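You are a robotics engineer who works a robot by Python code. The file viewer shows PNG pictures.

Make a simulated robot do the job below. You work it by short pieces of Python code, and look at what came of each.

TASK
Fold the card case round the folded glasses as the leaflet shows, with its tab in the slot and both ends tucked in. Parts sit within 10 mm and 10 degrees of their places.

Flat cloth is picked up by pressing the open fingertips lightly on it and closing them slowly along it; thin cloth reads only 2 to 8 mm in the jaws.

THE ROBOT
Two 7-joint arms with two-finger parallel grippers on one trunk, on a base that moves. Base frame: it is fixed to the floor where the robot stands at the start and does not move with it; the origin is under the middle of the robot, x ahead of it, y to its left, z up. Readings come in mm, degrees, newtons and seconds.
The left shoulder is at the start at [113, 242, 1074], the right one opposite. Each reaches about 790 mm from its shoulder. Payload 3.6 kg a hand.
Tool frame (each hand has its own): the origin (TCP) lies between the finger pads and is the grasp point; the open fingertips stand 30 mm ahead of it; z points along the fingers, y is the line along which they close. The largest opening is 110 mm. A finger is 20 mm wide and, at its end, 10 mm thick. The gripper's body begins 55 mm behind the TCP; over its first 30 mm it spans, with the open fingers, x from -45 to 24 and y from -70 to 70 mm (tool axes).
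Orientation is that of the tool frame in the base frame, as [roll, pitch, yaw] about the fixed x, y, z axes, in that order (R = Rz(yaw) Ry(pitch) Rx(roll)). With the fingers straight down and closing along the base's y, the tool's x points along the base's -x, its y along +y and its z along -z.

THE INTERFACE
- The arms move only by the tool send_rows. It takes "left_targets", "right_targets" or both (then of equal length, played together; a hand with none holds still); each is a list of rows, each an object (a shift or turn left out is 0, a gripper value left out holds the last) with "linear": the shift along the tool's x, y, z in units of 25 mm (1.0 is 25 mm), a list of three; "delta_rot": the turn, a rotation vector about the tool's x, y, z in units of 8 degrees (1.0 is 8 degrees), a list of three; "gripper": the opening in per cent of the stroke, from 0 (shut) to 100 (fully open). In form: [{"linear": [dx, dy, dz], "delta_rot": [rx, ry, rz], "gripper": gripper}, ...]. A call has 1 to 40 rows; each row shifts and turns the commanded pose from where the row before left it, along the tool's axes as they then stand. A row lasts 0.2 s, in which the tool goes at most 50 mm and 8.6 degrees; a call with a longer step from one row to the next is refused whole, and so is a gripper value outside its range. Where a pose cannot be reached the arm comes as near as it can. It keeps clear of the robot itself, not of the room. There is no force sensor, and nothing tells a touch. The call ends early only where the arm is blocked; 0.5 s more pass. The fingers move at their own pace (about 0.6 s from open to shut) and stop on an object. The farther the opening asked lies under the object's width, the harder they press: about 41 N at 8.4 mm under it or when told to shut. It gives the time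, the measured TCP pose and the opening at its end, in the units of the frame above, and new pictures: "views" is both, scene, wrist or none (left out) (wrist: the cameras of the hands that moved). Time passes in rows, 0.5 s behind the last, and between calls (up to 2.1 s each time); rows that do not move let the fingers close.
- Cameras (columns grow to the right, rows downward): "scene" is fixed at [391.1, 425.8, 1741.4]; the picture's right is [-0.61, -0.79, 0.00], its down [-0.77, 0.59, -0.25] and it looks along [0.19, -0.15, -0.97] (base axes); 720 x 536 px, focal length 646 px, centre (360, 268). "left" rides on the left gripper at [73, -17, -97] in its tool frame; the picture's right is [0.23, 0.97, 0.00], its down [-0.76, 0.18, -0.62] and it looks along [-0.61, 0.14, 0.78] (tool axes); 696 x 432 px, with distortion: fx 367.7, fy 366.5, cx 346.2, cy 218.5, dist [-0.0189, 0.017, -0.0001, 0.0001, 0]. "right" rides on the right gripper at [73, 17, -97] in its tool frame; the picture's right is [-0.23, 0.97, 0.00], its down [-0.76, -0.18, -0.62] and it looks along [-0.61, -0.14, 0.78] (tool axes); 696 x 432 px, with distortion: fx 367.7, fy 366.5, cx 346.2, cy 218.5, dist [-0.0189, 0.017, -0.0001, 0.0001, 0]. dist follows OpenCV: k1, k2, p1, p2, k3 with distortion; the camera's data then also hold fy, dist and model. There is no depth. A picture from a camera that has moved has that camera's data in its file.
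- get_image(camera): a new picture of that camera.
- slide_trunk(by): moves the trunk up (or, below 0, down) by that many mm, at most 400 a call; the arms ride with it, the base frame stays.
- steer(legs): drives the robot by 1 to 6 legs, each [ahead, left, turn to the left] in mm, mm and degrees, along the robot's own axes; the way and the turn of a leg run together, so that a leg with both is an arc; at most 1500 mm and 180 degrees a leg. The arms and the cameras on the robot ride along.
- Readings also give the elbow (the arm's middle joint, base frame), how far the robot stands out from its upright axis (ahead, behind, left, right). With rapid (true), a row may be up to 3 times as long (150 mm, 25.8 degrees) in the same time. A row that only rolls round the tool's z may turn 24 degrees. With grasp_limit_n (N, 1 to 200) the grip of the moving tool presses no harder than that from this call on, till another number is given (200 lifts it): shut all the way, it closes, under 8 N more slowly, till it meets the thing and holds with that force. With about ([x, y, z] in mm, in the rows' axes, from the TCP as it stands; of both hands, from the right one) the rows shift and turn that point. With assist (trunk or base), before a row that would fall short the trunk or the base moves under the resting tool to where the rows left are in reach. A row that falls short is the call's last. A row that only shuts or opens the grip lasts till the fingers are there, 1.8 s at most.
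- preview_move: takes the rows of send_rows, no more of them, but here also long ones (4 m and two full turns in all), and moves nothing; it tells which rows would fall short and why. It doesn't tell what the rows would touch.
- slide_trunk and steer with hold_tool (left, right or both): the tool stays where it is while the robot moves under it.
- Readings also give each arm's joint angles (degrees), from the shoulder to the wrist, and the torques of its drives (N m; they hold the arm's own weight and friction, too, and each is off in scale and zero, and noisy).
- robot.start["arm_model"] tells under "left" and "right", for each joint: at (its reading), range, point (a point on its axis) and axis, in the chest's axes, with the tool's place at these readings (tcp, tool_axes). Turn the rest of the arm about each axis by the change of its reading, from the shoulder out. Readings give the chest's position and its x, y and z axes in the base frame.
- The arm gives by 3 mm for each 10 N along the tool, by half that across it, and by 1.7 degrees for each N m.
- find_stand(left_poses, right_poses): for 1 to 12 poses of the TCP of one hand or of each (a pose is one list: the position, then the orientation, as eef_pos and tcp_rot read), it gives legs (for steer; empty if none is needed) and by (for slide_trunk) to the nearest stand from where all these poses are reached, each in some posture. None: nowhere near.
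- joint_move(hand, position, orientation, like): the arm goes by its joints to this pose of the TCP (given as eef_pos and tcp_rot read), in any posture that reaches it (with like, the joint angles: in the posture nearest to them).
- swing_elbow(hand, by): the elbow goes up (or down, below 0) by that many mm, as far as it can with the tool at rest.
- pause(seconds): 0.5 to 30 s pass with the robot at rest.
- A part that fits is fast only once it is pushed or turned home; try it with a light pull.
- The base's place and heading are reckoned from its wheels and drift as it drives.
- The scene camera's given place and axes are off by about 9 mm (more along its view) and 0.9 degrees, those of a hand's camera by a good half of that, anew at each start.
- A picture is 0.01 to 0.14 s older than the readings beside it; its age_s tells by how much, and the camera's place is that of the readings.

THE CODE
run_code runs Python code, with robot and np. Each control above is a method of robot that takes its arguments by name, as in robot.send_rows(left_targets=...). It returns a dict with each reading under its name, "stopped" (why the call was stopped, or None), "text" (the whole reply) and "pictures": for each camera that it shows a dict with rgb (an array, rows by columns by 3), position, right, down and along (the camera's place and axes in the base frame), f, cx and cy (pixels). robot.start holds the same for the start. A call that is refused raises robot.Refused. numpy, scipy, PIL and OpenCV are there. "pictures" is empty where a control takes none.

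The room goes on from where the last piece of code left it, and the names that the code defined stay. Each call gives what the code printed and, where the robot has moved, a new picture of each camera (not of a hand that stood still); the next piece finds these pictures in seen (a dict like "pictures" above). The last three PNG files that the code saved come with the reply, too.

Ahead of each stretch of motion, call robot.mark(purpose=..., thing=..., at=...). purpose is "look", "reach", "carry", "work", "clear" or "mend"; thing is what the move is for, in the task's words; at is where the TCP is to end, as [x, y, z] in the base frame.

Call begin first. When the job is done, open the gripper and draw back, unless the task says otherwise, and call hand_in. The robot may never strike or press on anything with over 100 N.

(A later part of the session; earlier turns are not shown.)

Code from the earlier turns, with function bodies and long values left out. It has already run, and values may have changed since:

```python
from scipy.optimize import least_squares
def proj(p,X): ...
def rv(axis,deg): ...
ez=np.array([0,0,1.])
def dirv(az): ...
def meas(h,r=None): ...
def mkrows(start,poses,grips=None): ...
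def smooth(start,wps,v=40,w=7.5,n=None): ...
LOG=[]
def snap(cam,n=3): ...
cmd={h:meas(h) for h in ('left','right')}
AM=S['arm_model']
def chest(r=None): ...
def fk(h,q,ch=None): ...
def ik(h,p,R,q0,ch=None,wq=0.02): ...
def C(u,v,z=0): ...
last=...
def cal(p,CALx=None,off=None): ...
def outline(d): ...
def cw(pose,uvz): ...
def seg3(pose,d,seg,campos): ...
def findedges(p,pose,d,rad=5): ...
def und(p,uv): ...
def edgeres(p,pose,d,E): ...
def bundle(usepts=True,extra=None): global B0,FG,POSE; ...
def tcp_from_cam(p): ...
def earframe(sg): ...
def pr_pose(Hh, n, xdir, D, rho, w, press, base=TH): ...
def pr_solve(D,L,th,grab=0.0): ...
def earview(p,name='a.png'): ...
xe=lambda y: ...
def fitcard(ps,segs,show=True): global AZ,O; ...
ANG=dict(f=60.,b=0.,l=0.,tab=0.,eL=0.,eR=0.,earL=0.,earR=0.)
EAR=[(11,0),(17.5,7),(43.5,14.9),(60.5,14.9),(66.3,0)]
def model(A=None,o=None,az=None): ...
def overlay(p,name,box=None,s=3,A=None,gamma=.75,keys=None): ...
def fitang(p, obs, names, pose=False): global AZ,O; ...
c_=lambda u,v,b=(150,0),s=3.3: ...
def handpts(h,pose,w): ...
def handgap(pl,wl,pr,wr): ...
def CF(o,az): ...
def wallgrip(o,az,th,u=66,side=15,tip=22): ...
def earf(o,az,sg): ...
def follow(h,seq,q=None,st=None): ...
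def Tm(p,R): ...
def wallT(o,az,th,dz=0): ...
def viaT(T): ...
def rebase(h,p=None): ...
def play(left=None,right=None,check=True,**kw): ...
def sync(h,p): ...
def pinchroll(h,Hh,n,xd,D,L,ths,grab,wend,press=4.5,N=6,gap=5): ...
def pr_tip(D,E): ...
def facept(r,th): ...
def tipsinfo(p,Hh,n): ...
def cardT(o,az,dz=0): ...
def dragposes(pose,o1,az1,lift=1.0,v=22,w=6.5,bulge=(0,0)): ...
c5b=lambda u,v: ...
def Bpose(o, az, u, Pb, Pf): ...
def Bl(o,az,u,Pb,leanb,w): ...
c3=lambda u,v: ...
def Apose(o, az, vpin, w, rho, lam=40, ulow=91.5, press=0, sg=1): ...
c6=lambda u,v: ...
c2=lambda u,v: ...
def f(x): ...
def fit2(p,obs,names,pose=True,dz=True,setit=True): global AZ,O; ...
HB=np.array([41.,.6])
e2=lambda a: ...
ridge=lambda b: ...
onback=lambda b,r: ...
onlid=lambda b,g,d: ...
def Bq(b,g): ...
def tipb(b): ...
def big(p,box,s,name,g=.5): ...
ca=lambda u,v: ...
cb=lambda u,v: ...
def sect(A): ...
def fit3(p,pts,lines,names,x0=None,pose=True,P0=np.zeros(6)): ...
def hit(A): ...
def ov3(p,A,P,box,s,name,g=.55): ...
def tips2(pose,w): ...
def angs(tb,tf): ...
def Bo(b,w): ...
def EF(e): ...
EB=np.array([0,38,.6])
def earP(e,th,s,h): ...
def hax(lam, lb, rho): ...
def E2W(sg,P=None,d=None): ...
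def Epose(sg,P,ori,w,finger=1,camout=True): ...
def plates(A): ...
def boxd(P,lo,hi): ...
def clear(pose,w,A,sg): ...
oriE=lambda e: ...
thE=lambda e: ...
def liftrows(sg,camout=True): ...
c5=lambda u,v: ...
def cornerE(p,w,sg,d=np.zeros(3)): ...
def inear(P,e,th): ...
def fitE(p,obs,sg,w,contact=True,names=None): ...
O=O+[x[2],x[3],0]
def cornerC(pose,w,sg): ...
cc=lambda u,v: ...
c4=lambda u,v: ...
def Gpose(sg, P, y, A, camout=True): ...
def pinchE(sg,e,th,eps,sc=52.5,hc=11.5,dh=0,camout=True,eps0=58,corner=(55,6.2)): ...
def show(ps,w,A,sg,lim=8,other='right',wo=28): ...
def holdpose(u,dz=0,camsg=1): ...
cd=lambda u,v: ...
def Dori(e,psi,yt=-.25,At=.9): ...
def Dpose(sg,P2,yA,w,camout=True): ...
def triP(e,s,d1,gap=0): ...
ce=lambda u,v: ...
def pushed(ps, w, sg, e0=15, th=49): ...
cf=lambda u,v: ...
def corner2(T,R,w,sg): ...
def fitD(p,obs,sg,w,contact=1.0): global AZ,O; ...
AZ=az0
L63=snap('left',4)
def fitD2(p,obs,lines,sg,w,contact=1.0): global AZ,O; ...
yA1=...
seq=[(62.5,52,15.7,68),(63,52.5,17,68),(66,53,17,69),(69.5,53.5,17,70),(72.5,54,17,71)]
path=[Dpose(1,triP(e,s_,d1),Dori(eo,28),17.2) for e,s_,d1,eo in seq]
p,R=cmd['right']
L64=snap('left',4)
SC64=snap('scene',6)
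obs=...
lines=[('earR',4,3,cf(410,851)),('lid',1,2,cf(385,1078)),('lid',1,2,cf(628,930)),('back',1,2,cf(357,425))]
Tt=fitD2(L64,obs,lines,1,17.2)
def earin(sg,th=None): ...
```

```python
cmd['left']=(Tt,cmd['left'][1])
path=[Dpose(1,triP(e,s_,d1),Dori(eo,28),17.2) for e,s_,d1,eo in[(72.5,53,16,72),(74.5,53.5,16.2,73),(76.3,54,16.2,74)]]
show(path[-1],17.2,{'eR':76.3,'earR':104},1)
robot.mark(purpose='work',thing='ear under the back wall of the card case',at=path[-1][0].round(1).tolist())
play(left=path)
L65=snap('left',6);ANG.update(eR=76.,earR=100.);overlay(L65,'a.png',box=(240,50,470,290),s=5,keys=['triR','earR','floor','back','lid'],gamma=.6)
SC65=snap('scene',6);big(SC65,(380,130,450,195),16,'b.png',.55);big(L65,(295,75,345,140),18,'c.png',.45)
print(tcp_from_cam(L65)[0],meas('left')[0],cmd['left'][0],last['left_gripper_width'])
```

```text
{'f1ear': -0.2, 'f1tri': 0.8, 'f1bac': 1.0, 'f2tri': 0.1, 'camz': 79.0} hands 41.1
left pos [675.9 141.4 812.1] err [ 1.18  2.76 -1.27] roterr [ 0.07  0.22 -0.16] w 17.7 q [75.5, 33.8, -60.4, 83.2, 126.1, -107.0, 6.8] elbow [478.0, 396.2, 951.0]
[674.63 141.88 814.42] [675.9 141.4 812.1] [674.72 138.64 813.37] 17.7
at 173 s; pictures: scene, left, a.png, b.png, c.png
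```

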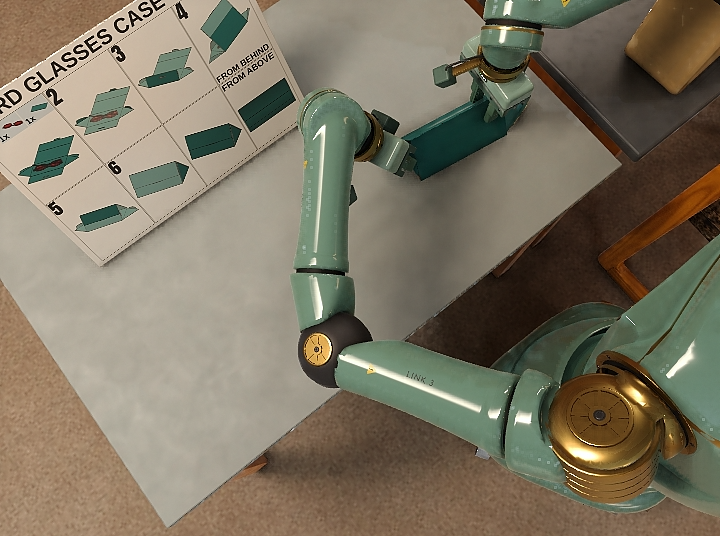

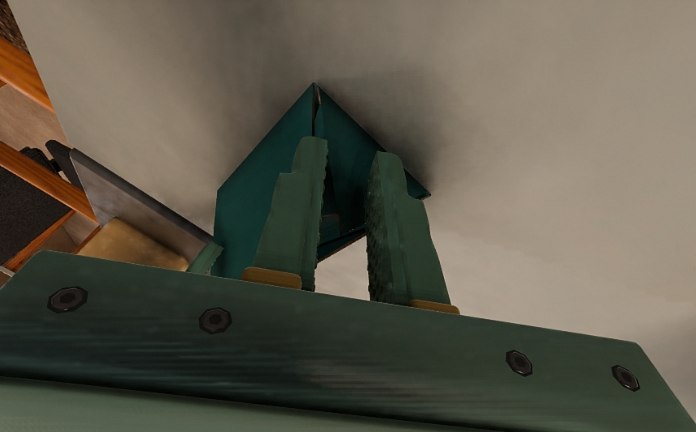

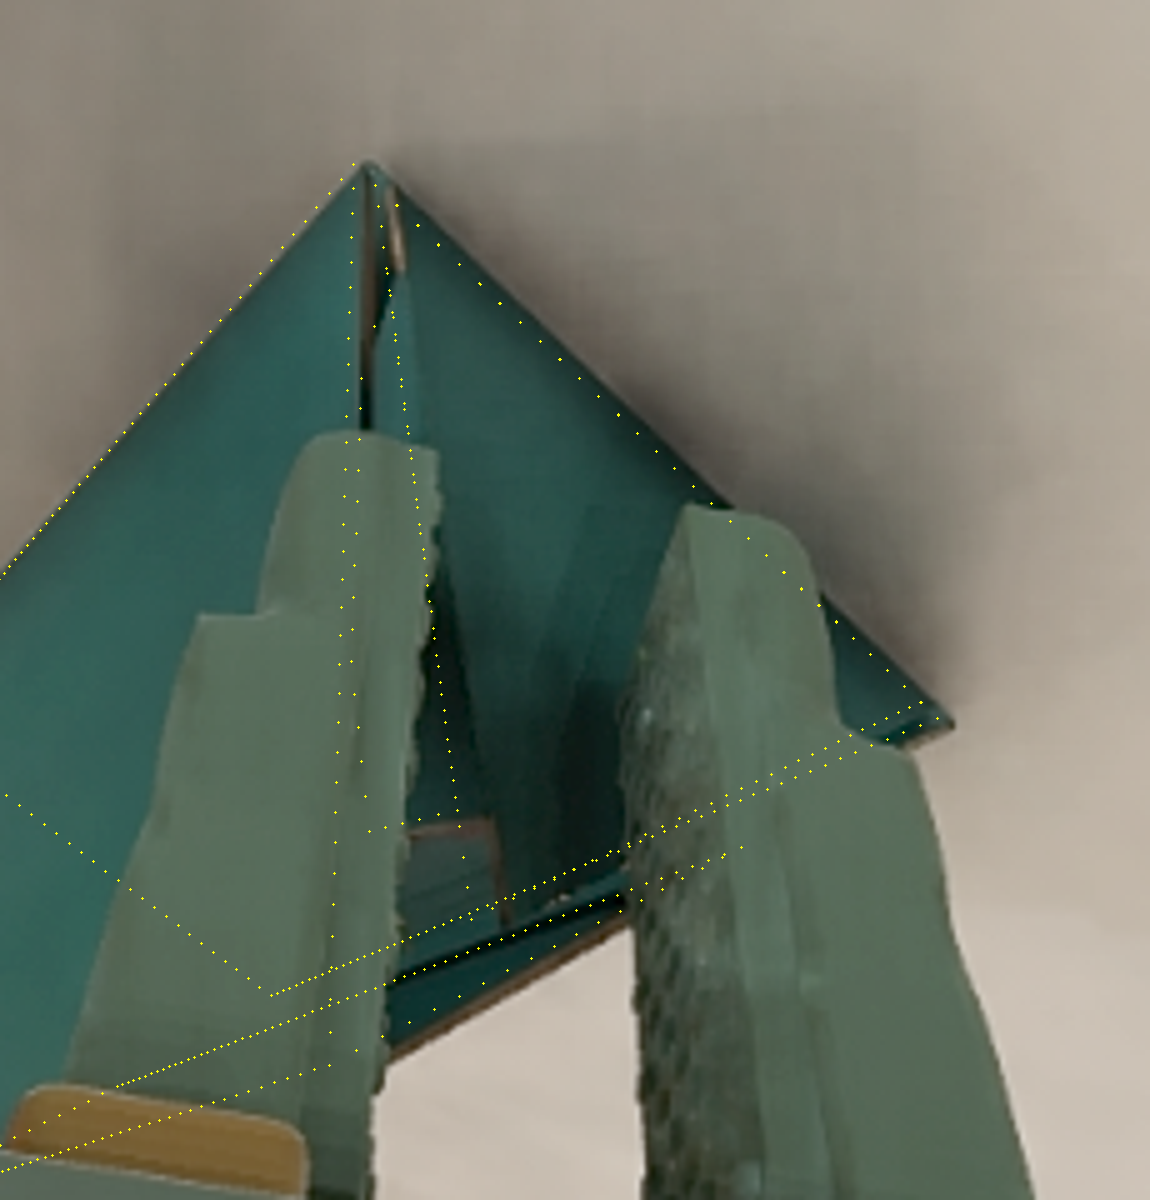

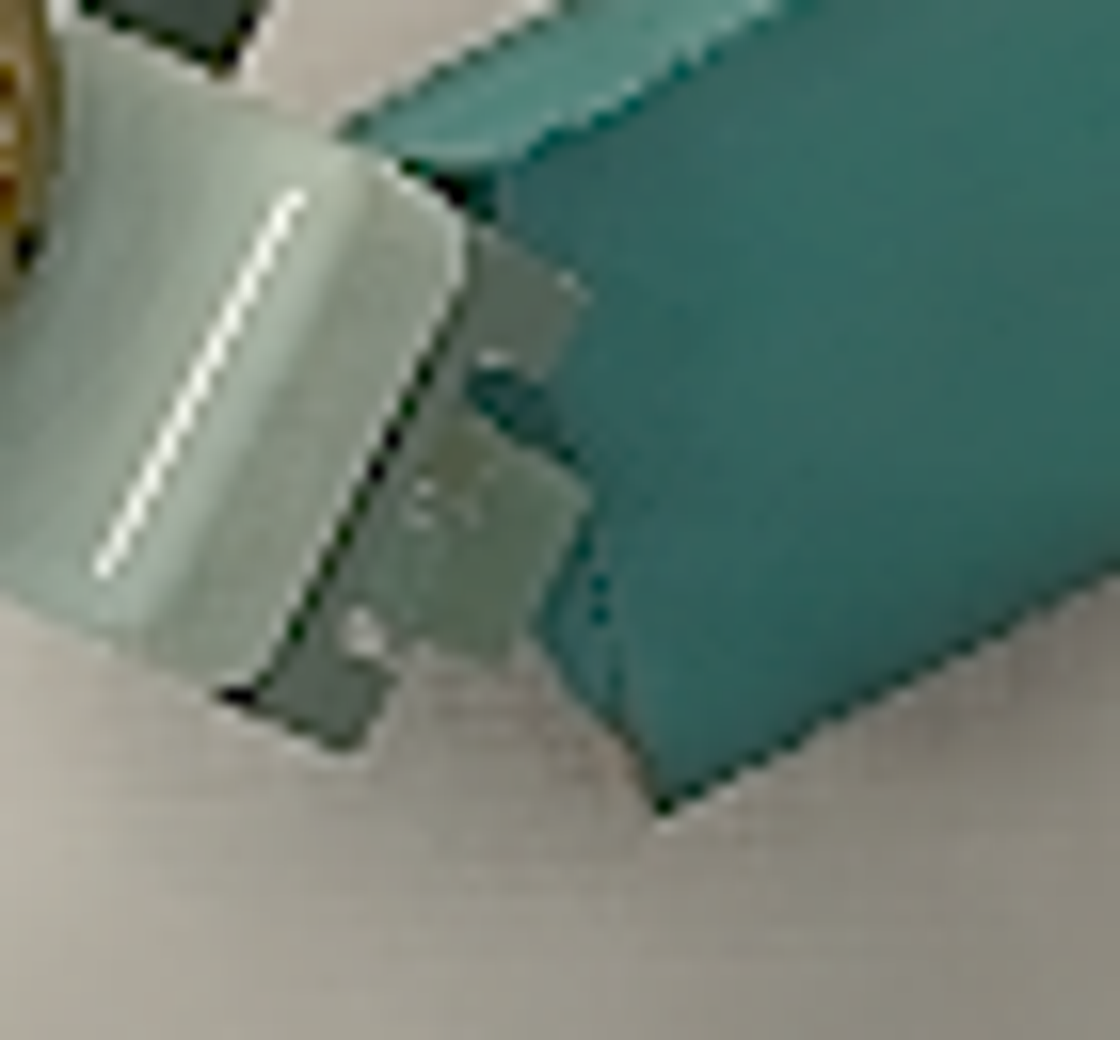

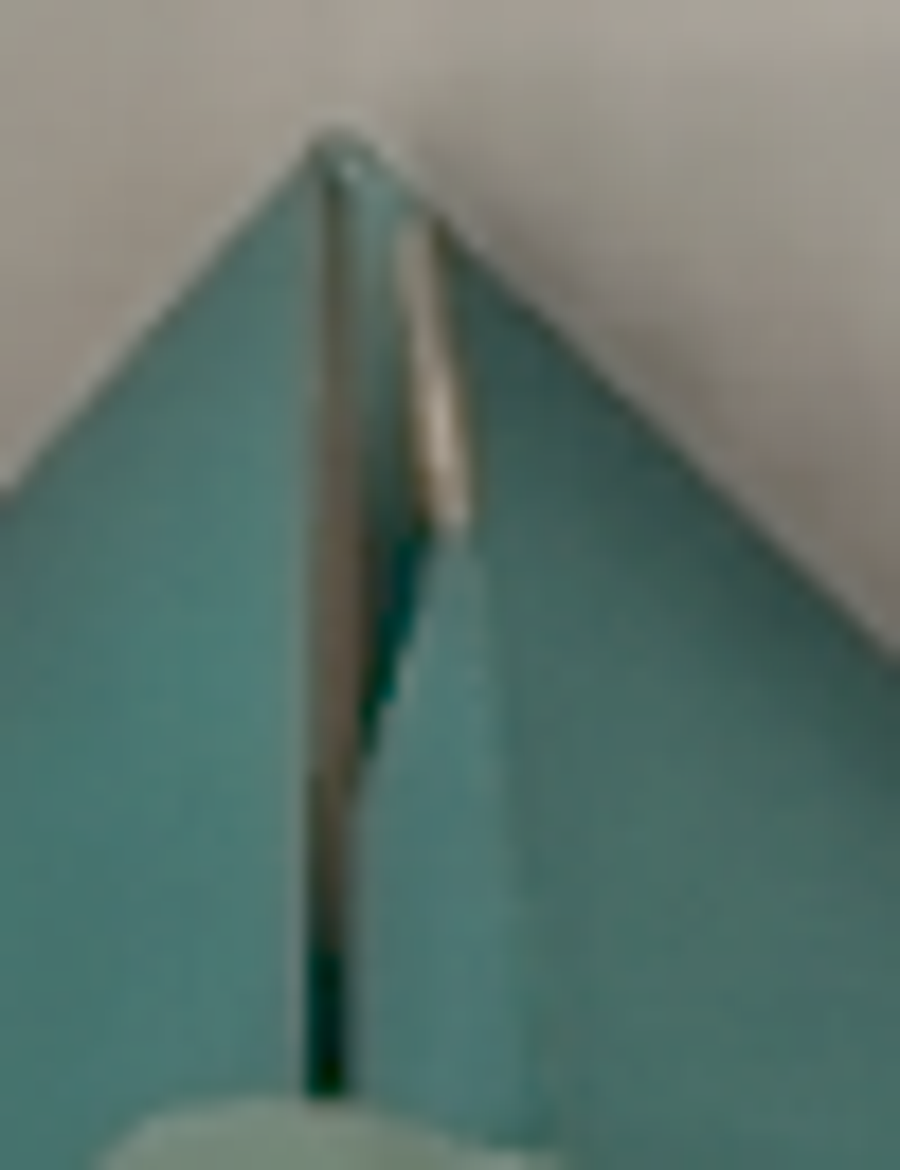

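```python
obs=[('floor',2,cf(367,162)),('triR',2,cf(391,190)),('triR',1,cf(507,920)),('earR',4,cf(493,822)),('earR',0,cf(401,272)),('earR',1,cf(374,352)),('floor',1,cf(953,723)),('triR',0,cf(932,709)),('floor',3,(217.5,192))]
lines=[('earR',4,3,cf(412,834)),('lid',1,2,cf(392,1057)),('lid',1,2,cf(628,919)),('back',1,2,cf(365,425))]
az0=AZ;Tt=fitD2(L65,obs,lines,1,17.2,0);print(earin(1))
R65=snap('right',3);overlay(R65,'b.png',box=(170,0,520,300),s=3,keys=['floor','back','lid','front','triL'])
big(L64,(300,170,390,280),11,'a.png',.45);big(L65,(300,170,390,280),11,'c.png',.45)
print([k for k in last if 'torq' in k]);print([np.round(LOG[i]['left_joint torques'],1) if 'left_joint torques' in LOG[i] else None for i in(-4,-3,-2,-1)])
```

```text
{'eR': 74.4, 'earR': 92.8} hand shift, daz [-0.4 -2.5 -1.2 -0.5] res [ 0.4 -0.1  0.1 -1.4 -0.1  0.6 -0.7 -1.9  0.8 -0.2 -0.8  4.5  0.3  0.5  1.1 -0.  -0.2 -1.  -1.5  0.6 -1.4 -0.6 -0.1 -0.5 -0.2 -0.5 -0. ] 
corner2 [10.3 -1.5 37.6] s,n,N [ 53.1 -14.8  -0. ] corner1 [ 3.7 13.3 43.4] [48.9  7.9 -0.3] hand-cmd [-0.5  0.7 -0.2]
[(-2.7, -1.7), (-4.3, -1.6), (-0.4, -1.9)]
['left_joint torques', 'right_joint torques']
[array([11.4,  1.5,  4.8,  4.1,  0.4,  0.2, -0. ]), array([10.6,  1.7,  5. ,  3.6,  0.2,  0.3, -0.1]), array([12. ,  1.1,  5.4,  3.9,  0.2,  0.3, -0. ]), array([12.3, -0.2,  5.5,  4.5,  0.4,  0.6, -0.1])]
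at 173 s; pictures: b.png, a.png, c.png
```

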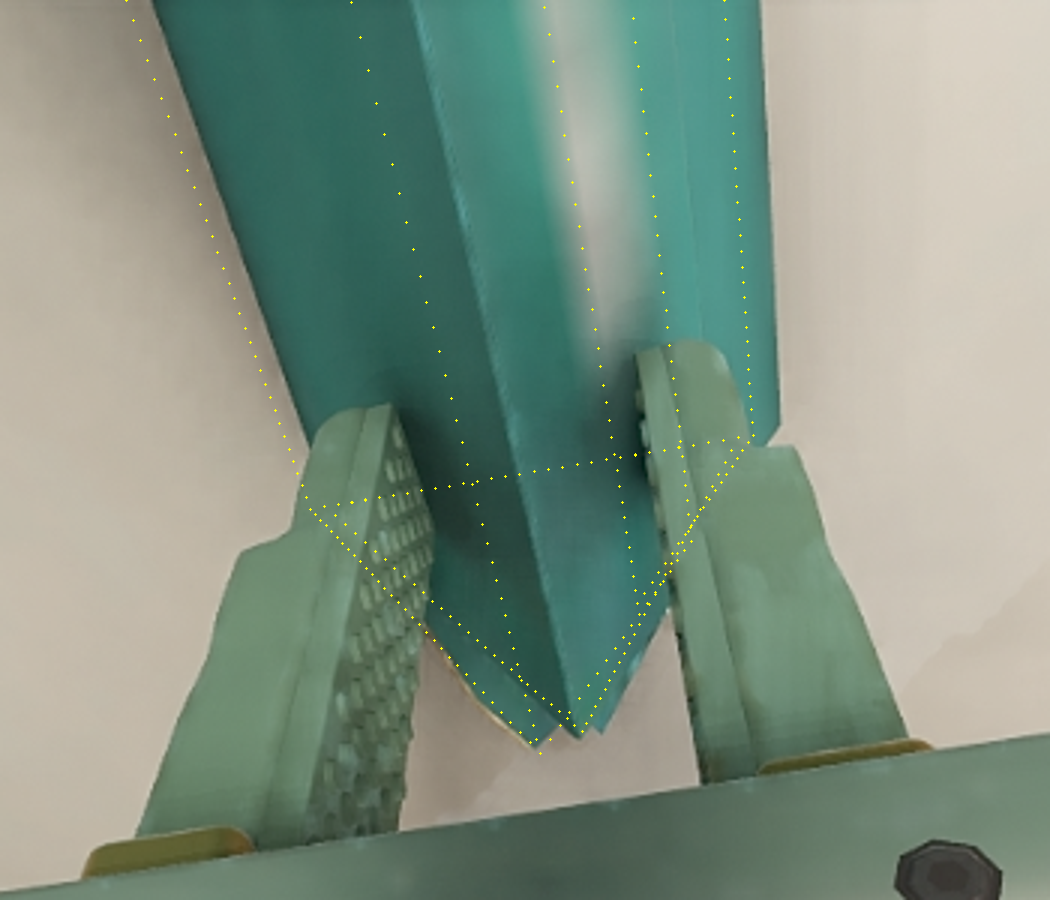

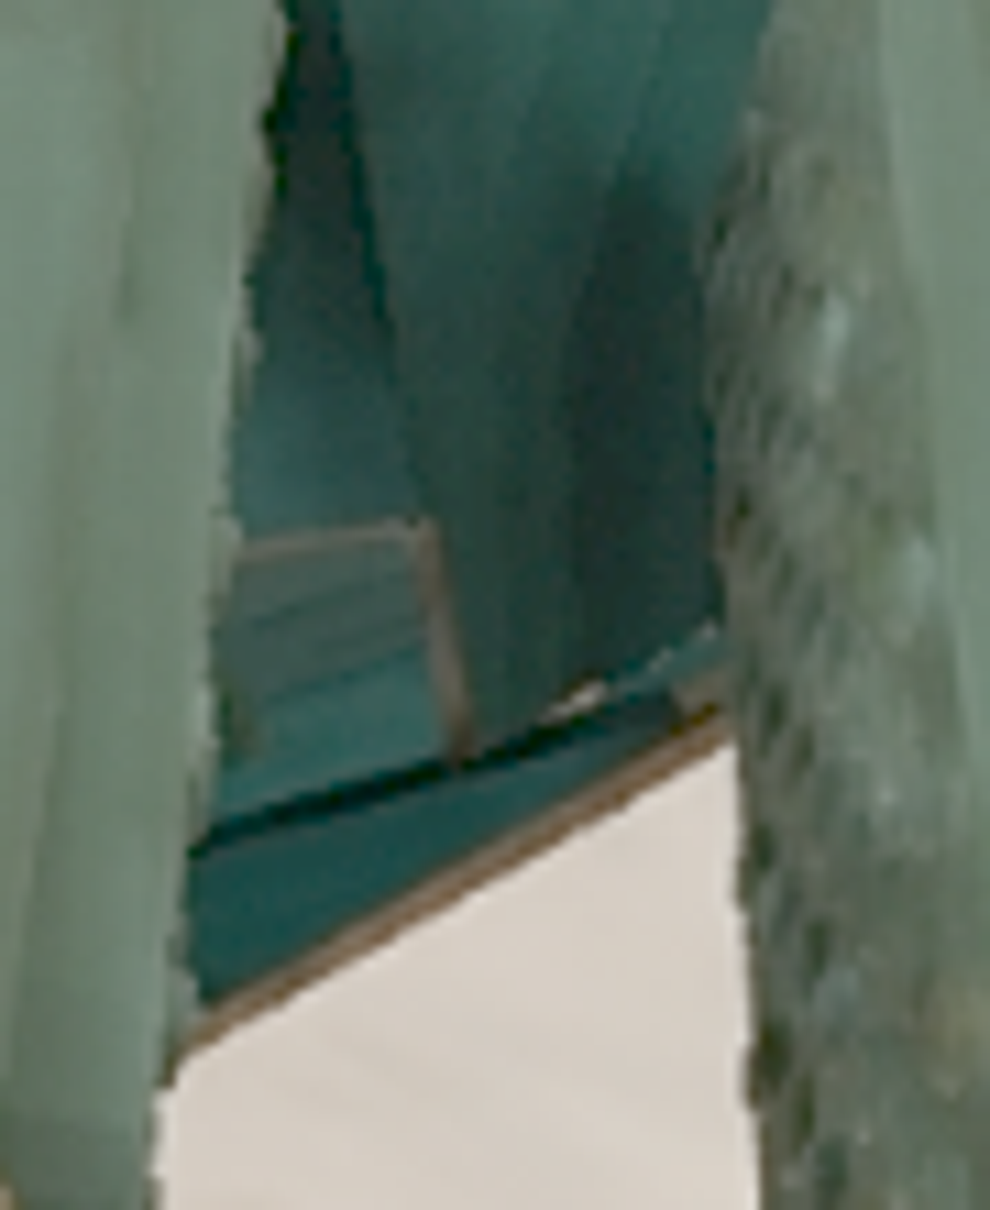

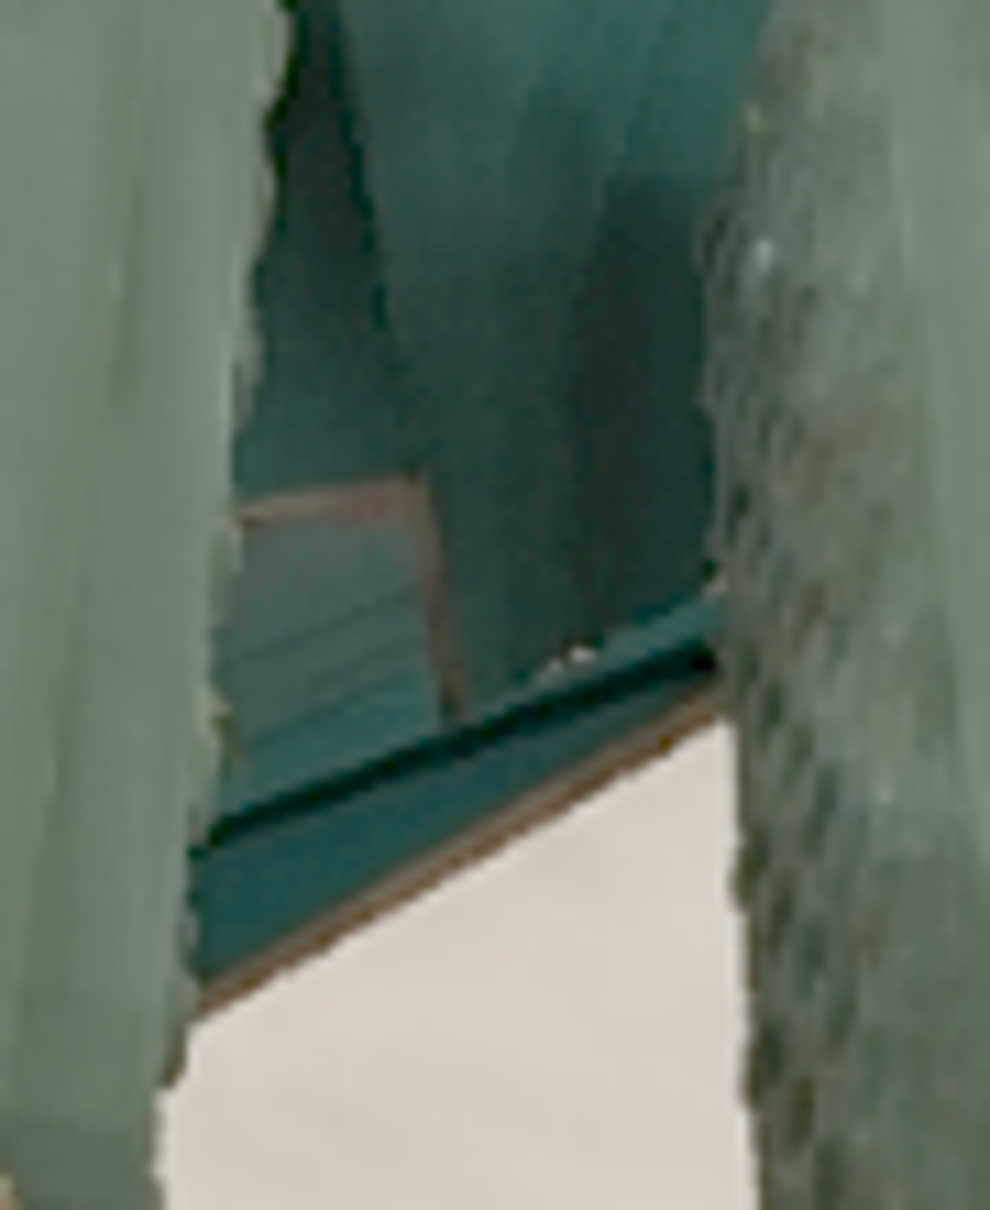

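```python
cmd['left']=(Tt,cmd['left'][1])
seq=[(75,20.6),(75.5,24),(76,27.5),(78,31),(82,34.5),(86,34.5),(89.5,34.5),(91.5,34.5)]
yA=Dori(74,28);path=[Dpose(1,triP(e,53.5,14.8),yA,w) for e,w in seq]
for ps,(e,w) in zip(path,seq): c=clear(ps,w,{'eR':e,'earR':88},1);print(e,w,c['f1bac'],c['f1ear'],c['f2lid'],c['f2bac'],c['body'],handgap(ps,w,meas('right'),28))
robot.mark(purpose='work',thing='left-hand end of the card case, tucked in',at=path[-1][0].round(1).tolist())
play(left=path,gl=[None]+[s[1] for s in seq[:5]])
L66=snap('left',6);ANG.update(eR=90.,earR=88.);overlay(L66,'a.png',box=(240,50,470,290),s=5,keys=['triR','earR','floor','back','lid'],gamma=.6)
print(tcp_from_cam(L66)[0],meas('left')[0],cmd['left'][0],last['left_gripper_width'])
```

```text
75 20.6 2.3 2.0 18.0 20.3 60 42.1
75.5 24 3.5 4.9 17.7 20.1 60 41.9
76 27.5 6.6 7.9 17.4 19.9 60 41.7
78 31 9.9 11.1 16.3 19.0 59 40.4
82 34.5 13.4 14.7 14.1 17.3 58 38.2
86 34.5 13.5 15.2 12.0 15.6 57 36.0
89.5 34.5 13.6 15.6 10.2 14.2 57 34.1
91.5 34.5 13.6 15.9 9.1 13.4 56 33.0
left pos [665.5 128.7 818.3] err [0.51 2.2  0.55] roterr [ 0.3  -0.3   0.25] w 35.1 q [75.6, 33.9, -61.0, 86.7, 125.2, -106.0, 9.6] elbow [477.4, 395.5, 949.9]
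[666.04 130.01 819.09] [665.5 128.7 818.3] [664.99 126.5  817.75] 35.1
at 175 s; pictures: scene, left, a.png
```

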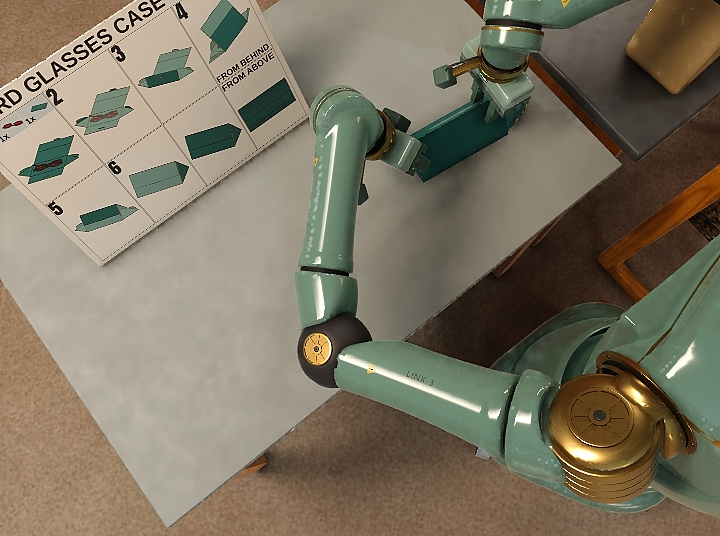

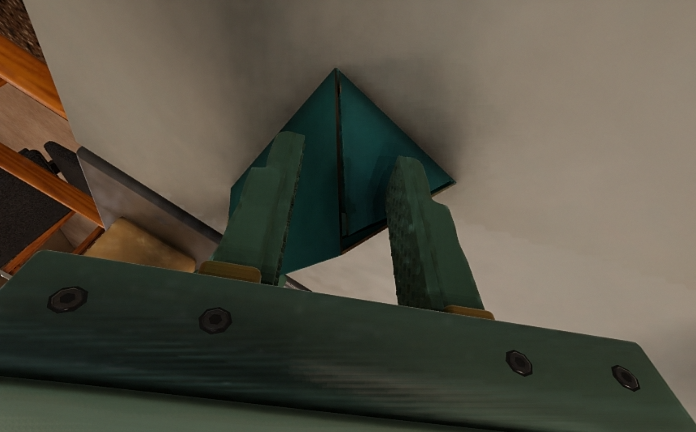

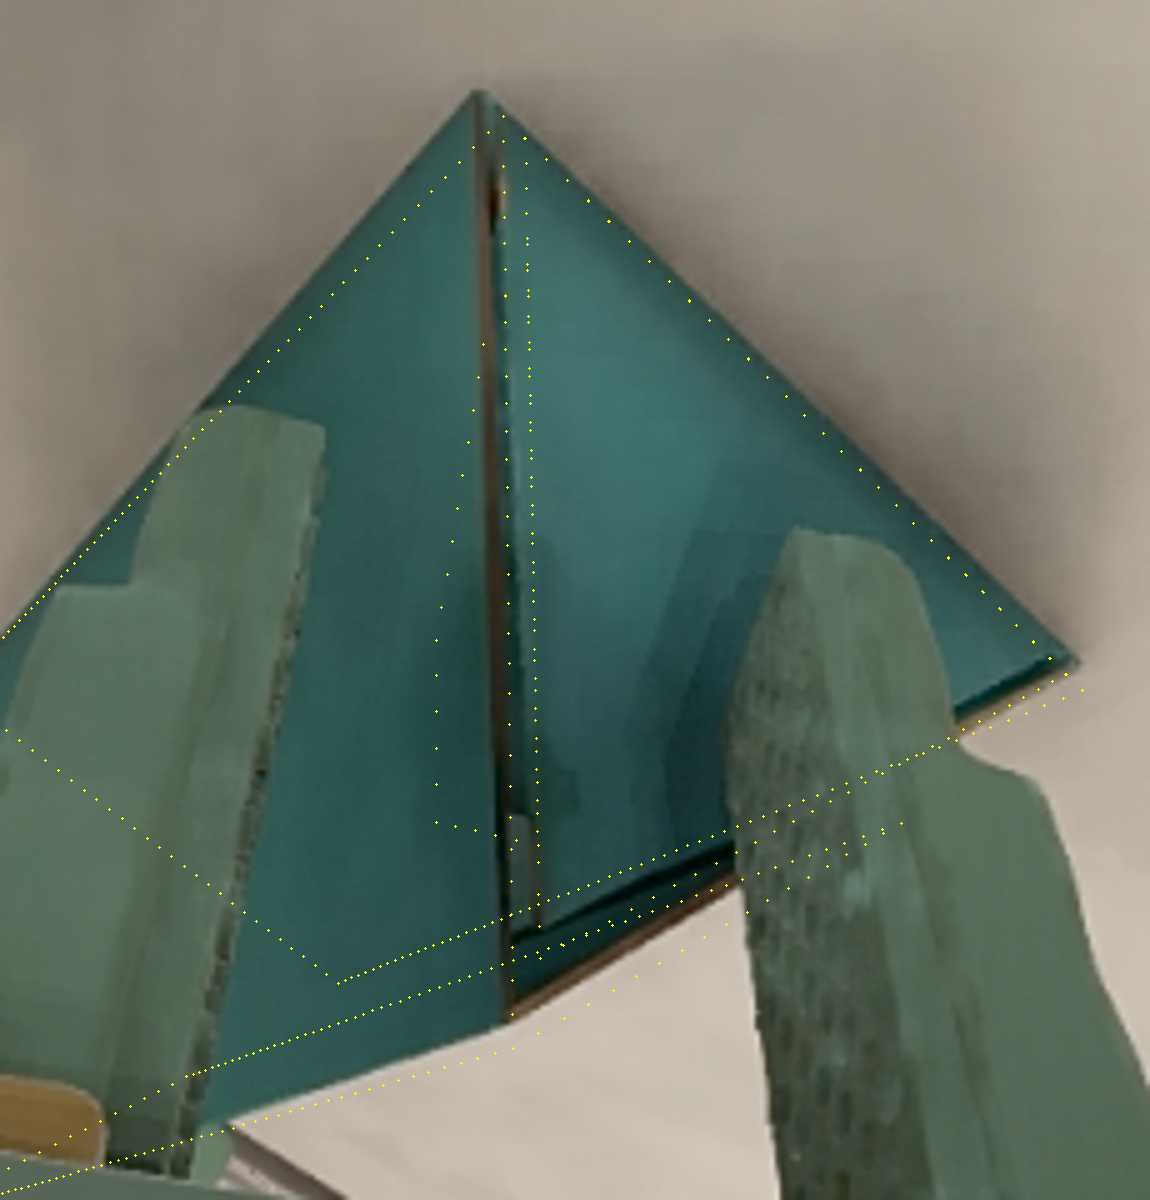

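```python
obs=[('floor',2,cf(480,91)),('triR',2,cf(500,112)),('triR',1,cf(538,930)),('earR',4,cf(532,815)),('floor',1,cf(1079,662)),('triR',0,cf(1052,650)),('floor',3,(231.5,187)),('back',2,cf(508,1020))]
lines=[('back',2,3,cf(235,1118))]
Tt=fitD2(L66,obs,lines,1,34.5,0)
```

```text
{'eR': 88.5, 'earR': 1472.6} hand shift, daz [ 1.1 -0.9  0.5  1. ] res [ 0.9  0.3  1.4  0.5 -0.4 -0.6 -0.  -0.4 -0.   1.   1.9  0.1 -0.3  0.8 -2.4  0.3 -1.6  0.2 -0.2  0.1  1.   0. ] 
corner2 [ 2.6 -5.  41.2] s,n,N [ 56.8 -16.7   1.5] corner1 [-10.1  25.   52.5] [51.1 18.6 -2.4] hand-cmd [2.1 2.6 1.8]
at 175 s; pictures: none, as the robot has not moved
```

```python
ANG['earR']=88.
p,R=cmd['left'];U=dirv(AZ-90)
path=[(p-1.5*U,R),(p-2.7*U,R),(p-2.7*U,R),(p+1*U,R),(p+4.5*U,R)]
robot.mark(purpose='work',thing='left-hand end of the card case (press home, check that it holds)',at=path[-1][0].round(1).tolist())
play(left=path)
L67=snap('left',6);big(L67,(240,50,470,290),5,'a.png',.6)
```

```text
left pos [667.6 132.6 818.4] err [2.08 1.63 0.65] roterr [ 0.   -0.12 -0.06] w 34.8 q [75.5, 34.2, -60.7, 86.1, 125.8, -106.2, 8.5] elbow [476.1, 398.8, 953.4]
at 177 s; pictures: scene, left, a.png
```

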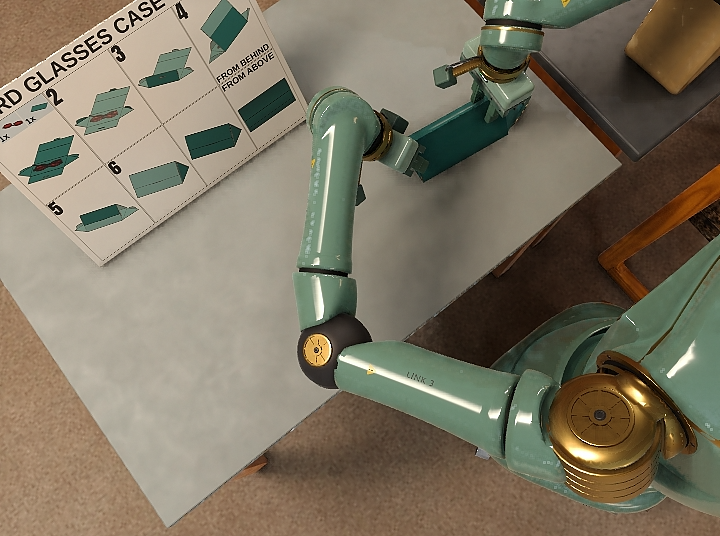

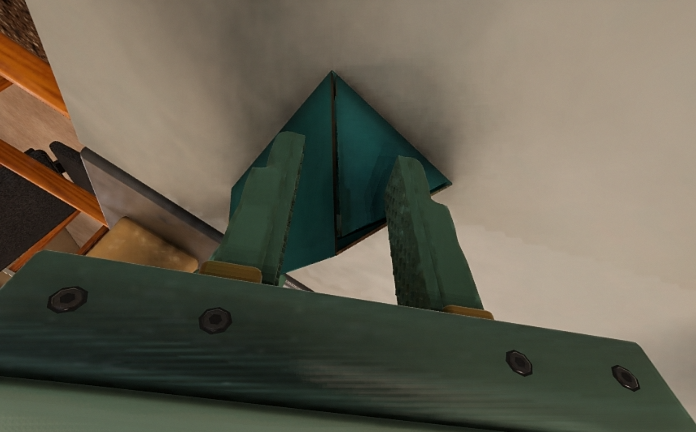

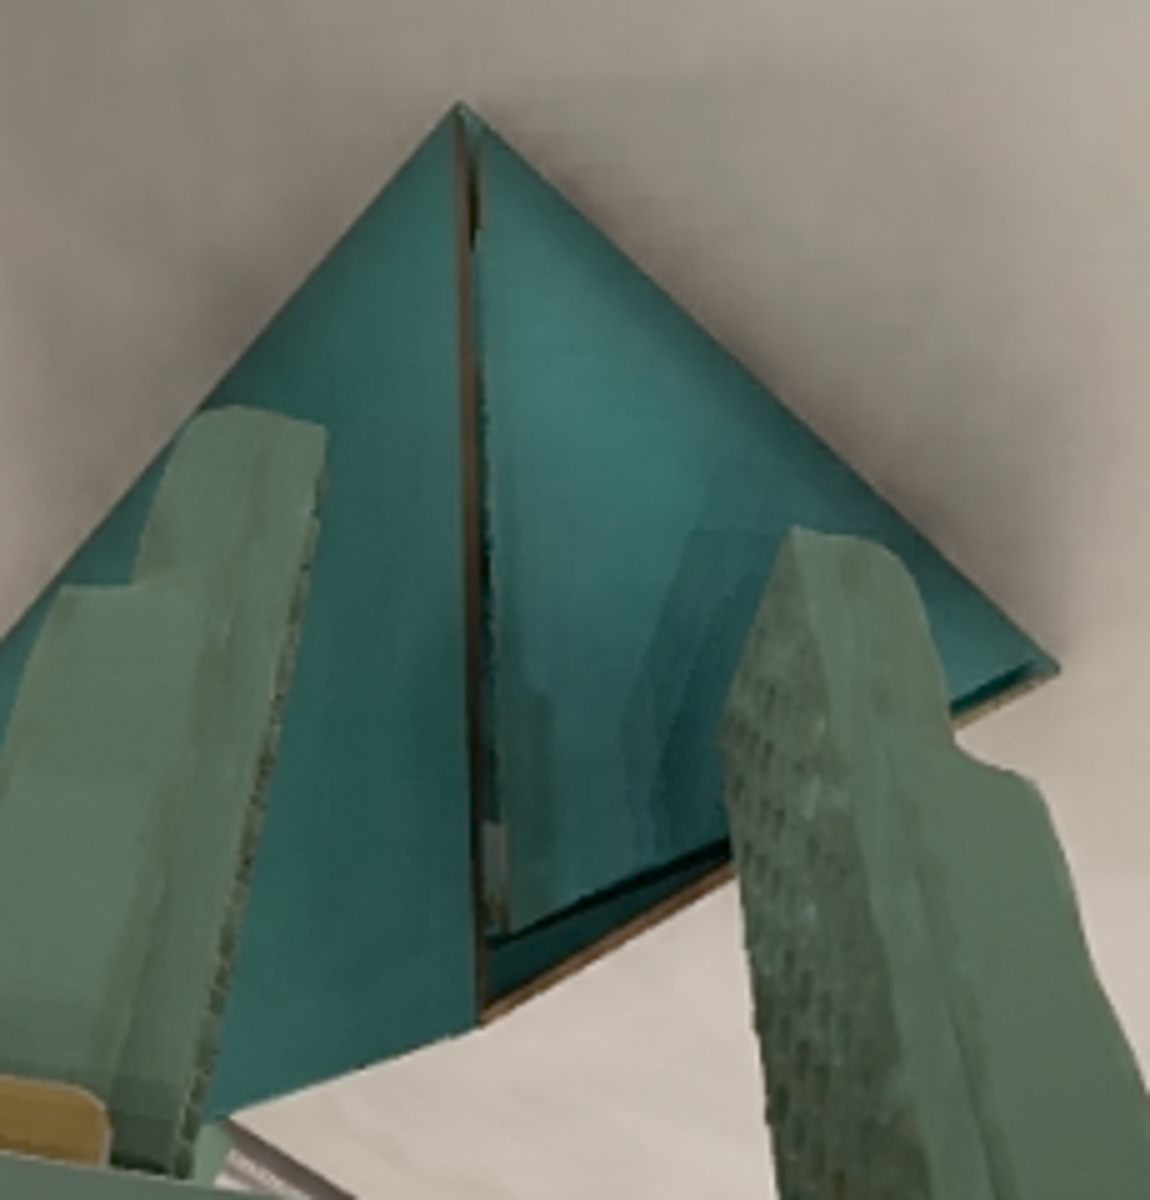

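```python
print([ (j['range']) for j in robot.start['arm_model']['right']['joints']] if 'joints' in robot.start['arm_model']['right'] else robot.start['arm_model']['right'].keys())
obs=[('floor',2,cf(459,103)),('triR',2,cf(480,123)),('triR',1,cf(505,932)),('earR',4,cf(501,822)),('floor',1,cf(1059,668)),('triR',0,cf(1033,656)),('floor',3,(231.5,187)),('back',2,cf(482,1024))]
R67=snap('right',4);SC67=snap('scene',4)
overlay(R67,'b.png',box=(170,0,520,300),s=3,keys=['floor','back','lid','front','triL','earL'])
pc=proj(cal(SC67),C(0,0,0))[0]
overlay(SC67,'c.png',box=(int(pc[0])-90,int(pc[1])-80,int(pc[0])+100,int(pc[1])+80),s=6)
x=fit2(L67,obs,['eR'],setit=False)
```

```text
dict_keys(['at', 'range', 'point', 'axis', 'slides', 'tcp', 'tool_axes'])
{'eR': 89.2} d [-0.63  0.44 -0.03 -1.  ] res [ 1.2  0.2  1.5  0.4 -0.3 -0.1  0.  -0.6 -0.4  0.6  1.4 -0.3 -0.3  0.6 -2.6 -0.3 -0.   0.  -0.  -0.3]
[665.8   28.06 750.  ] 173.23004436088655
at 177 s; pictures: b.png, c.png
```

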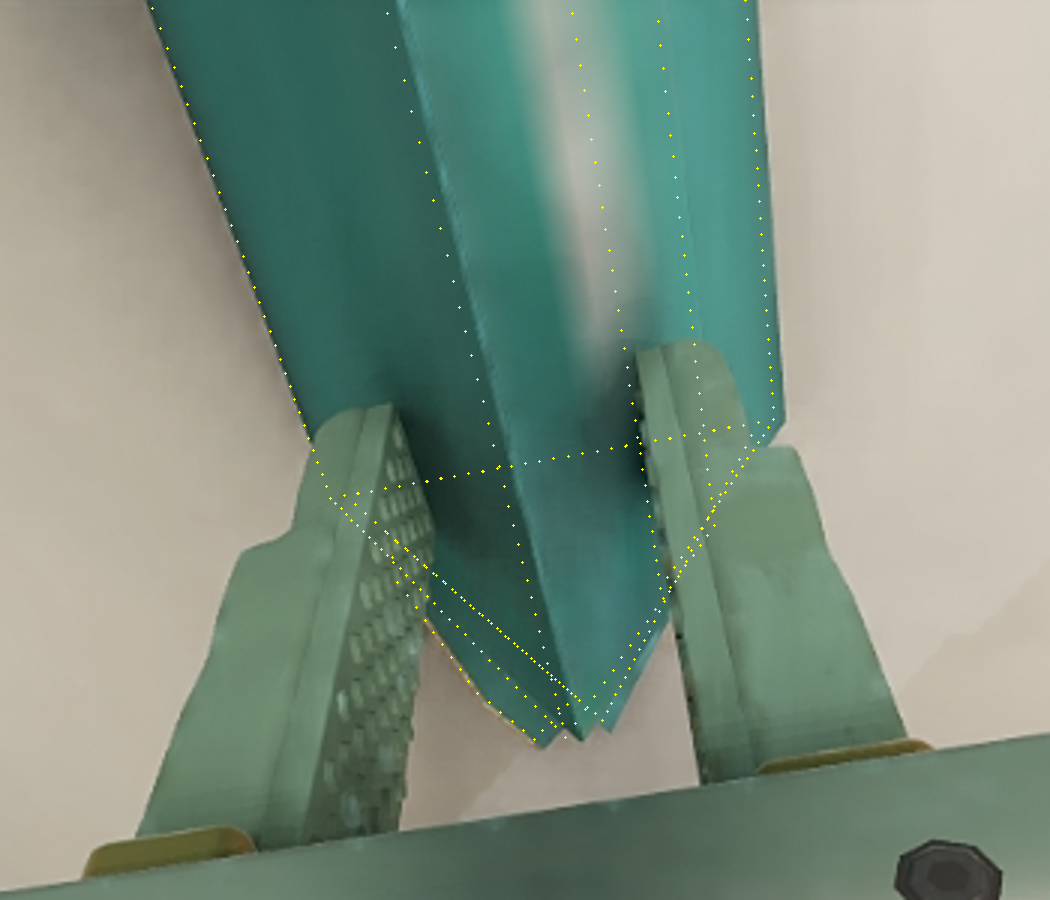

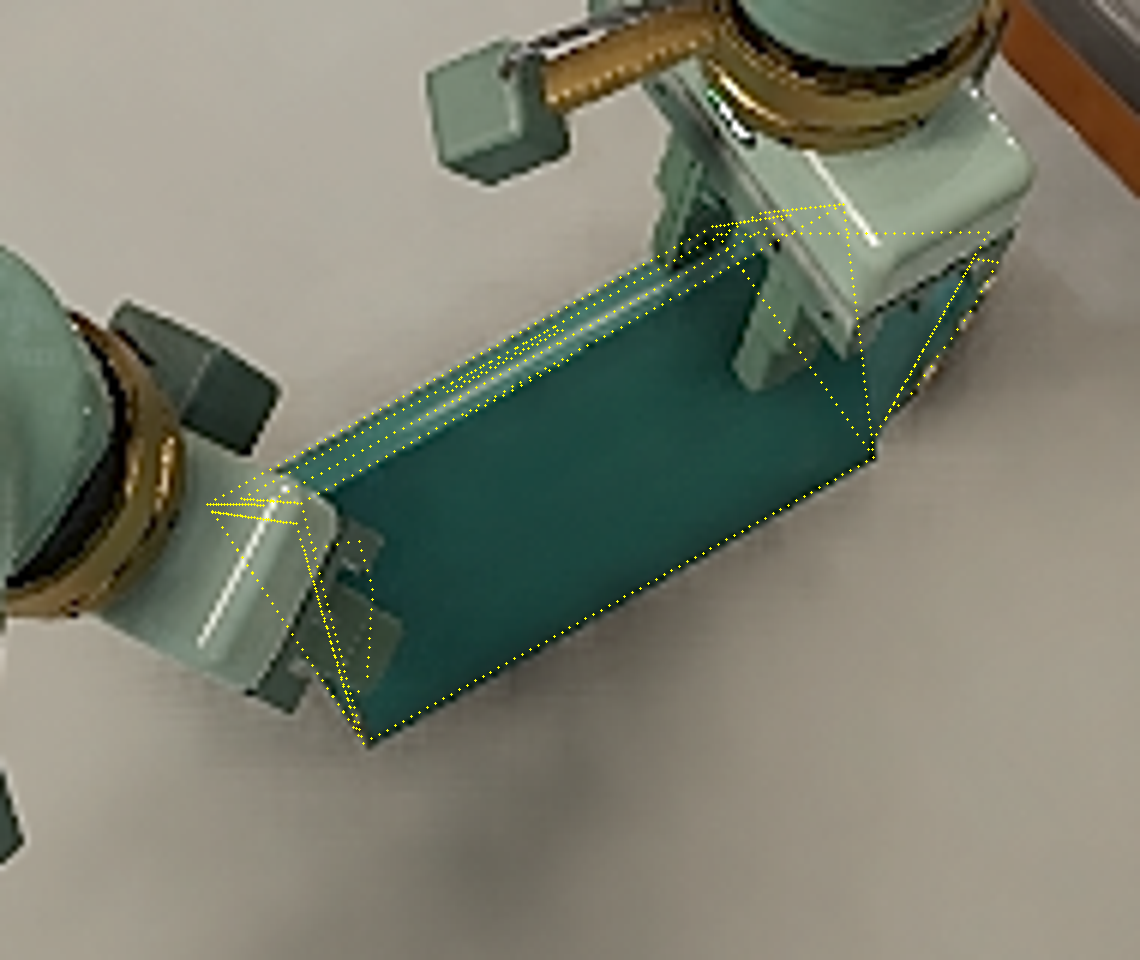

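```python
O=O+[.3,0,0];ANG.update(eR=89.3,earR=86.,eL=0.,earL=64.)
print(AM['right']['range'])
TP=68;sg=-1
def Lhold(u,dz=0,lam=0):
    ps,w=holdpose(u,dz);Rl=rv(dirv(AZ),lam) if (rv(dirv(AZ),10)@ez)@dirv(AZ-90)>0 else rv(dirv(AZ),-lam)
    piv=ps[0]+30*ps[1][:,2]+9.6*ps[1][:,0];return piv+Rl@(ps[0]-piv),Rl@ps[1]
p,R=cmd['right']
K={'up':(p+[0,-25,30],R),'gA':pinchE(sg,0,TP,58,dh=30,camout=False),'g':pinchE(sg,0,TP,58,camout=False),'l27':pinchE(sg,27,TP,36,camout=False),'l54':pinchE(sg,54,TP,15,camout=False),
 'mid':Dpose(sg,(64,-8,44),Dori(68,15),42,False),'low':Dpose(sg,(55,-6,18),Dori(68,15),42,False),'d56':Dpose(sg,triP(56,54,17),Dori(68,15),30,False),'d74':Dpose(sg,triP(74,54,17),Dori(72,28),17,False),'d90':Dpose(sg,triP(90,54,15),Dori(74,28),34,False)}
q=np.array(last['right_joint angles'],float);st=cmd['right']
for k,ps in K.items():
    for w_ in smooth(st,[ps])[1::2]+[ps]: q,e=ik('right',*w_,q)
    st=ps;J=fk('right',q)[2];print(k,q.round(),round(e,1),'elbow',J[3].round(),'wrist',J[5].round(),[handgap(Lhold(u,0,l),28,ps,30) for u,l in((0,0),(15,0),(30,0),(0,15))])
allp=[];st=cmd['right']
for ps in K.values(): allp+=[ps]
rows=mkrows(cmd['right'],allp);print(robot.preview_move(right_targets=rows)['text'])
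```

```text
[[-66.0, 170.0], [-23.0, 147.0], [-147.0, 147.0], [2.0, 144.0], [-164.0, 164.0], [-164.0, 164.0], [-172.0, 172.0]]
up [ 113.   16. -107.   89. -108.   91.  -41.] 0.0 elbow [ 539. -302. 1110.] wrist [ 661.  -48. 1044.] [1.1, 1.7, 3.1, 1.6]
gA [ 94.  51. -97. 111. -97.  51. -81.] 0.0 elbow [ 446. -466. 1027.] wrist [ 605. -233.  962.] [73.4, 88.2, 103.1, 103.5]
g [ 91.  49. -97. 106. -97.  48. -84.] 0.0 elbow [ 454. -455. 1013.] wrist [ 616. -229.  934.] [69.8, 84.8, 99.7, 95.5]
l27 [ 98.  39. -99.  94. -88.  70. -94.] 0.0 elbow [ 493. -413. 1037.] wrist [ 669. -194.  969.] [36.5, 50.9, 65.3, 68.3]
l54 [ 102.   27. -102.   79.  -84.   88.  -98.] 0.0 elbow [ 525. -354. 1052.] wrist [ 716. -148.  983.] [2.7, 7.9, 22.5, 26.2]
mid [ 95.  49. -96.  98. -79.  64. -51.] 0.0 elbow [ 455. -458. 1030.] wrist [ 656. -261.  963.] [98.1, 113.0, 127.9, 131.2]
low [ 92.  47. -97.  96. -80.  60. -51.] 0.0 elbow [ 460. -450. 1017.] wrist [ 655. -252.  937.] [91.5, 106.5, 121.5, 116.8]
d56 [ 93.  43. -96.  95. -80.  60. -47.] 0.0 elbow [ 477. -431. 1020.] wrist [ 663. -221.  949.] [59.2, 74.2, 89.2, 88.1]
d74 [ 100.   38. -101.   97.  -89.   62.  -23.] 0.0 elbow [ 496. -409. 1045.] wrist [ 661. -182.  974.] [31.3, 46.2, 61.1, 60.7]
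d90 [ 102.   35. -102.   98.  -91.   63.  -18.] 0.0 elbow [ 504. -398. 1052.] wrist [ 654. -161.  984.] [13.5, 28.0, 42.8, 44.0]
every row is in reach
at 177 s; pictures: scene
```

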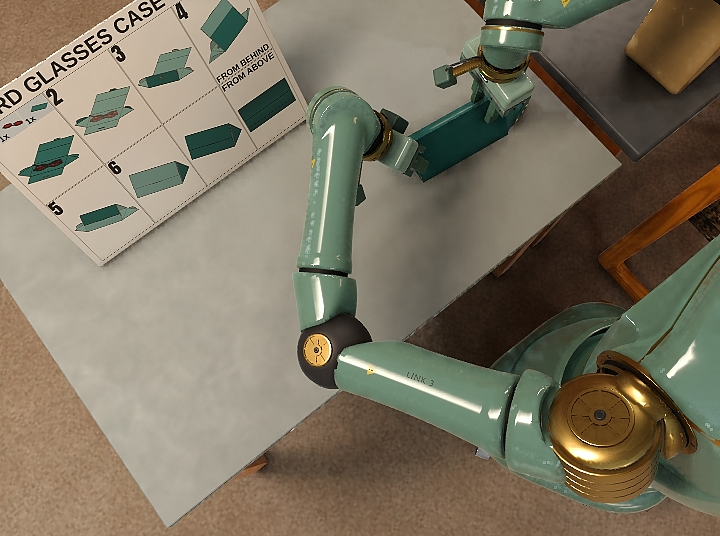

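```python
def bingap(J):
    P=np.vstack([np.linspace(J[1],J[3],15),np.linspace(J[3],J[5],20)]);return round(float(boxd(P,np.array([480,-520,700]),np.array([630,-295,960])).min()-50))
def keysR(eps=58,eo=68):
    return {'gA':pinchE(sg,0,TP,eps,dh=30,camout=False),'g':pinchE(sg,0,TP,eps,camout=False),'l27':pinchE(sg,27,TP,(eps+15)/2,camout=False),'l54':pinchE(sg,54,TP,15,camout=False),
 'mid':Dpose(sg,(64,-8,44),Dori(eo,15),42,False),'low':Dpose(sg,(55,-6,18),Dori(eo,15),42,False),'d56':Dpose(sg,triP(56,54,17),Dori(68,15),30,False),'d74':Dpose(sg,triP(74,54,17),Dori(72,28),17,False),'d90':Dpose(sg,triP(90,54,15),Dori(74,28),34,False)}
O0=O.copy()
for dy in (90,130):
    O=O0+[0,dy,0];q=np.array(last['right_joint angles'],float);st=cmd['right'];print('dy',dy)
    for k,ps in keysR(62,72).items():
        for w_ in smooth(st,[ps])[1::2]+[ps]: q,e=ik('right',*w_,q)
        st=ps;J=fk('right',q)[2];print(k,q.round(),round(e,1),'elbow',J[3].round(),'wrist',J[5].round(),'bin',bingap(J))
O=O0
big(SC67,(520,0,720,180),5,'a.png',.8)
```

```text
dy 90
gA [  96.   36.  -99.  109. -113.   51.  -58.] 0.0 elbow [ 501. -398. 1029.] wrist [ 598. -132.  969.] bin -6
g [  93.   33. -100.  105. -113.   49.  -60.] 0.0 elbow [ 503. -388. 1013.] wrist [ 608. -128.  941.] bin -23
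l27 [ 98.  25. -98.  90. -94.  68. -81.] 0.0 elbow [ 526. -344. 1032.] wrist [665. -97. 974.] bin 9
l54 [100.  13. -99.  71. -85.  87. -92.] 0.0 elbow [ 542. -282. 1041.] wrist [716. -58. 983.] bin 31
mid [ 94.  35. -93.  96. -90.  63. -34.] 0.0 elbow [ 500. -397. 1021.] wrist [ 658. -159.  972.] bin -11
low [ 91.  33. -94.  94. -91.  61. -34.] 0.0 elbow [ 502. -387. 1007.] wrist [ 657. -150.  946.] bin -28
d56 [ 90.  30. -92.  92. -89.  59. -34.] 0.0 elbow [ 509. -370. 1000.] wrist [ 663. -131.  949.] bin -26
d74 [ 96.  24. -96.  91. -97.  63. -13.] 0.0 elbow [ 526. -342. 1027.] wrist [661. -92. 974.] bin 6
d90 [ 98.  22. -97.  91. -98.  65.  -9.] 0.0 elbow [ 532. -328. 1034.] wrist [654. -71. 984.] bin 17
dy 130
gA [  96.   29.  -99.  106. -116.   52.  -53.] 0.0 elbow [ 517. -365. 1025.] wrist [598. -92. 969.] bin 0
g [  93.   27. -100.  101. -116.   50.  -55.] 0.0 elbow [ 518. -354. 1009.] wrist [608. -88. 941.] bin -17
l27 [ 97.  18. -97.  86. -96.  68. -79.] 0.0 elbow [ 535. -310. 1027.] wrist [665. -57. 974.] bin 12
l54 [ 99.   6. -98.  64. -86.  88. -91.] 0.0 elbow [ 544. -245. 1035.] wrist [716. -18. 983.] bin 40
mid [ 93.  29. -92.  94. -94.  64. -29.] 0.0 elbow [ 513. -367. 1012.] wrist [ 658. -119.  972.] bin -10
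low [ 90.  27. -93.  91. -95.  61. -29.] 0.0 elbow [ 514. -357.  998.] wrist [ 657. -110.  946.] bin -26
d56 [ 89.  24. -90.  88. -93.  59. -30.] 0.0 elbow [ 519. -338.  991.] wrist [663. -91. 949.] bin -26
d74 [  95.   18.  -94.   86. -100.   65.  -10.] 0.0 elbow [ 534. -308. 1018.] wrist [661. -52. 974.] bin 5
d90 [  97.   15.  -95.   86. -101.   66.   -7.] 0.0 elbow [ 539. -292. 1026.] wrist [654. -31. 984.] bin 16
at 177 s; pictures: a.png
```

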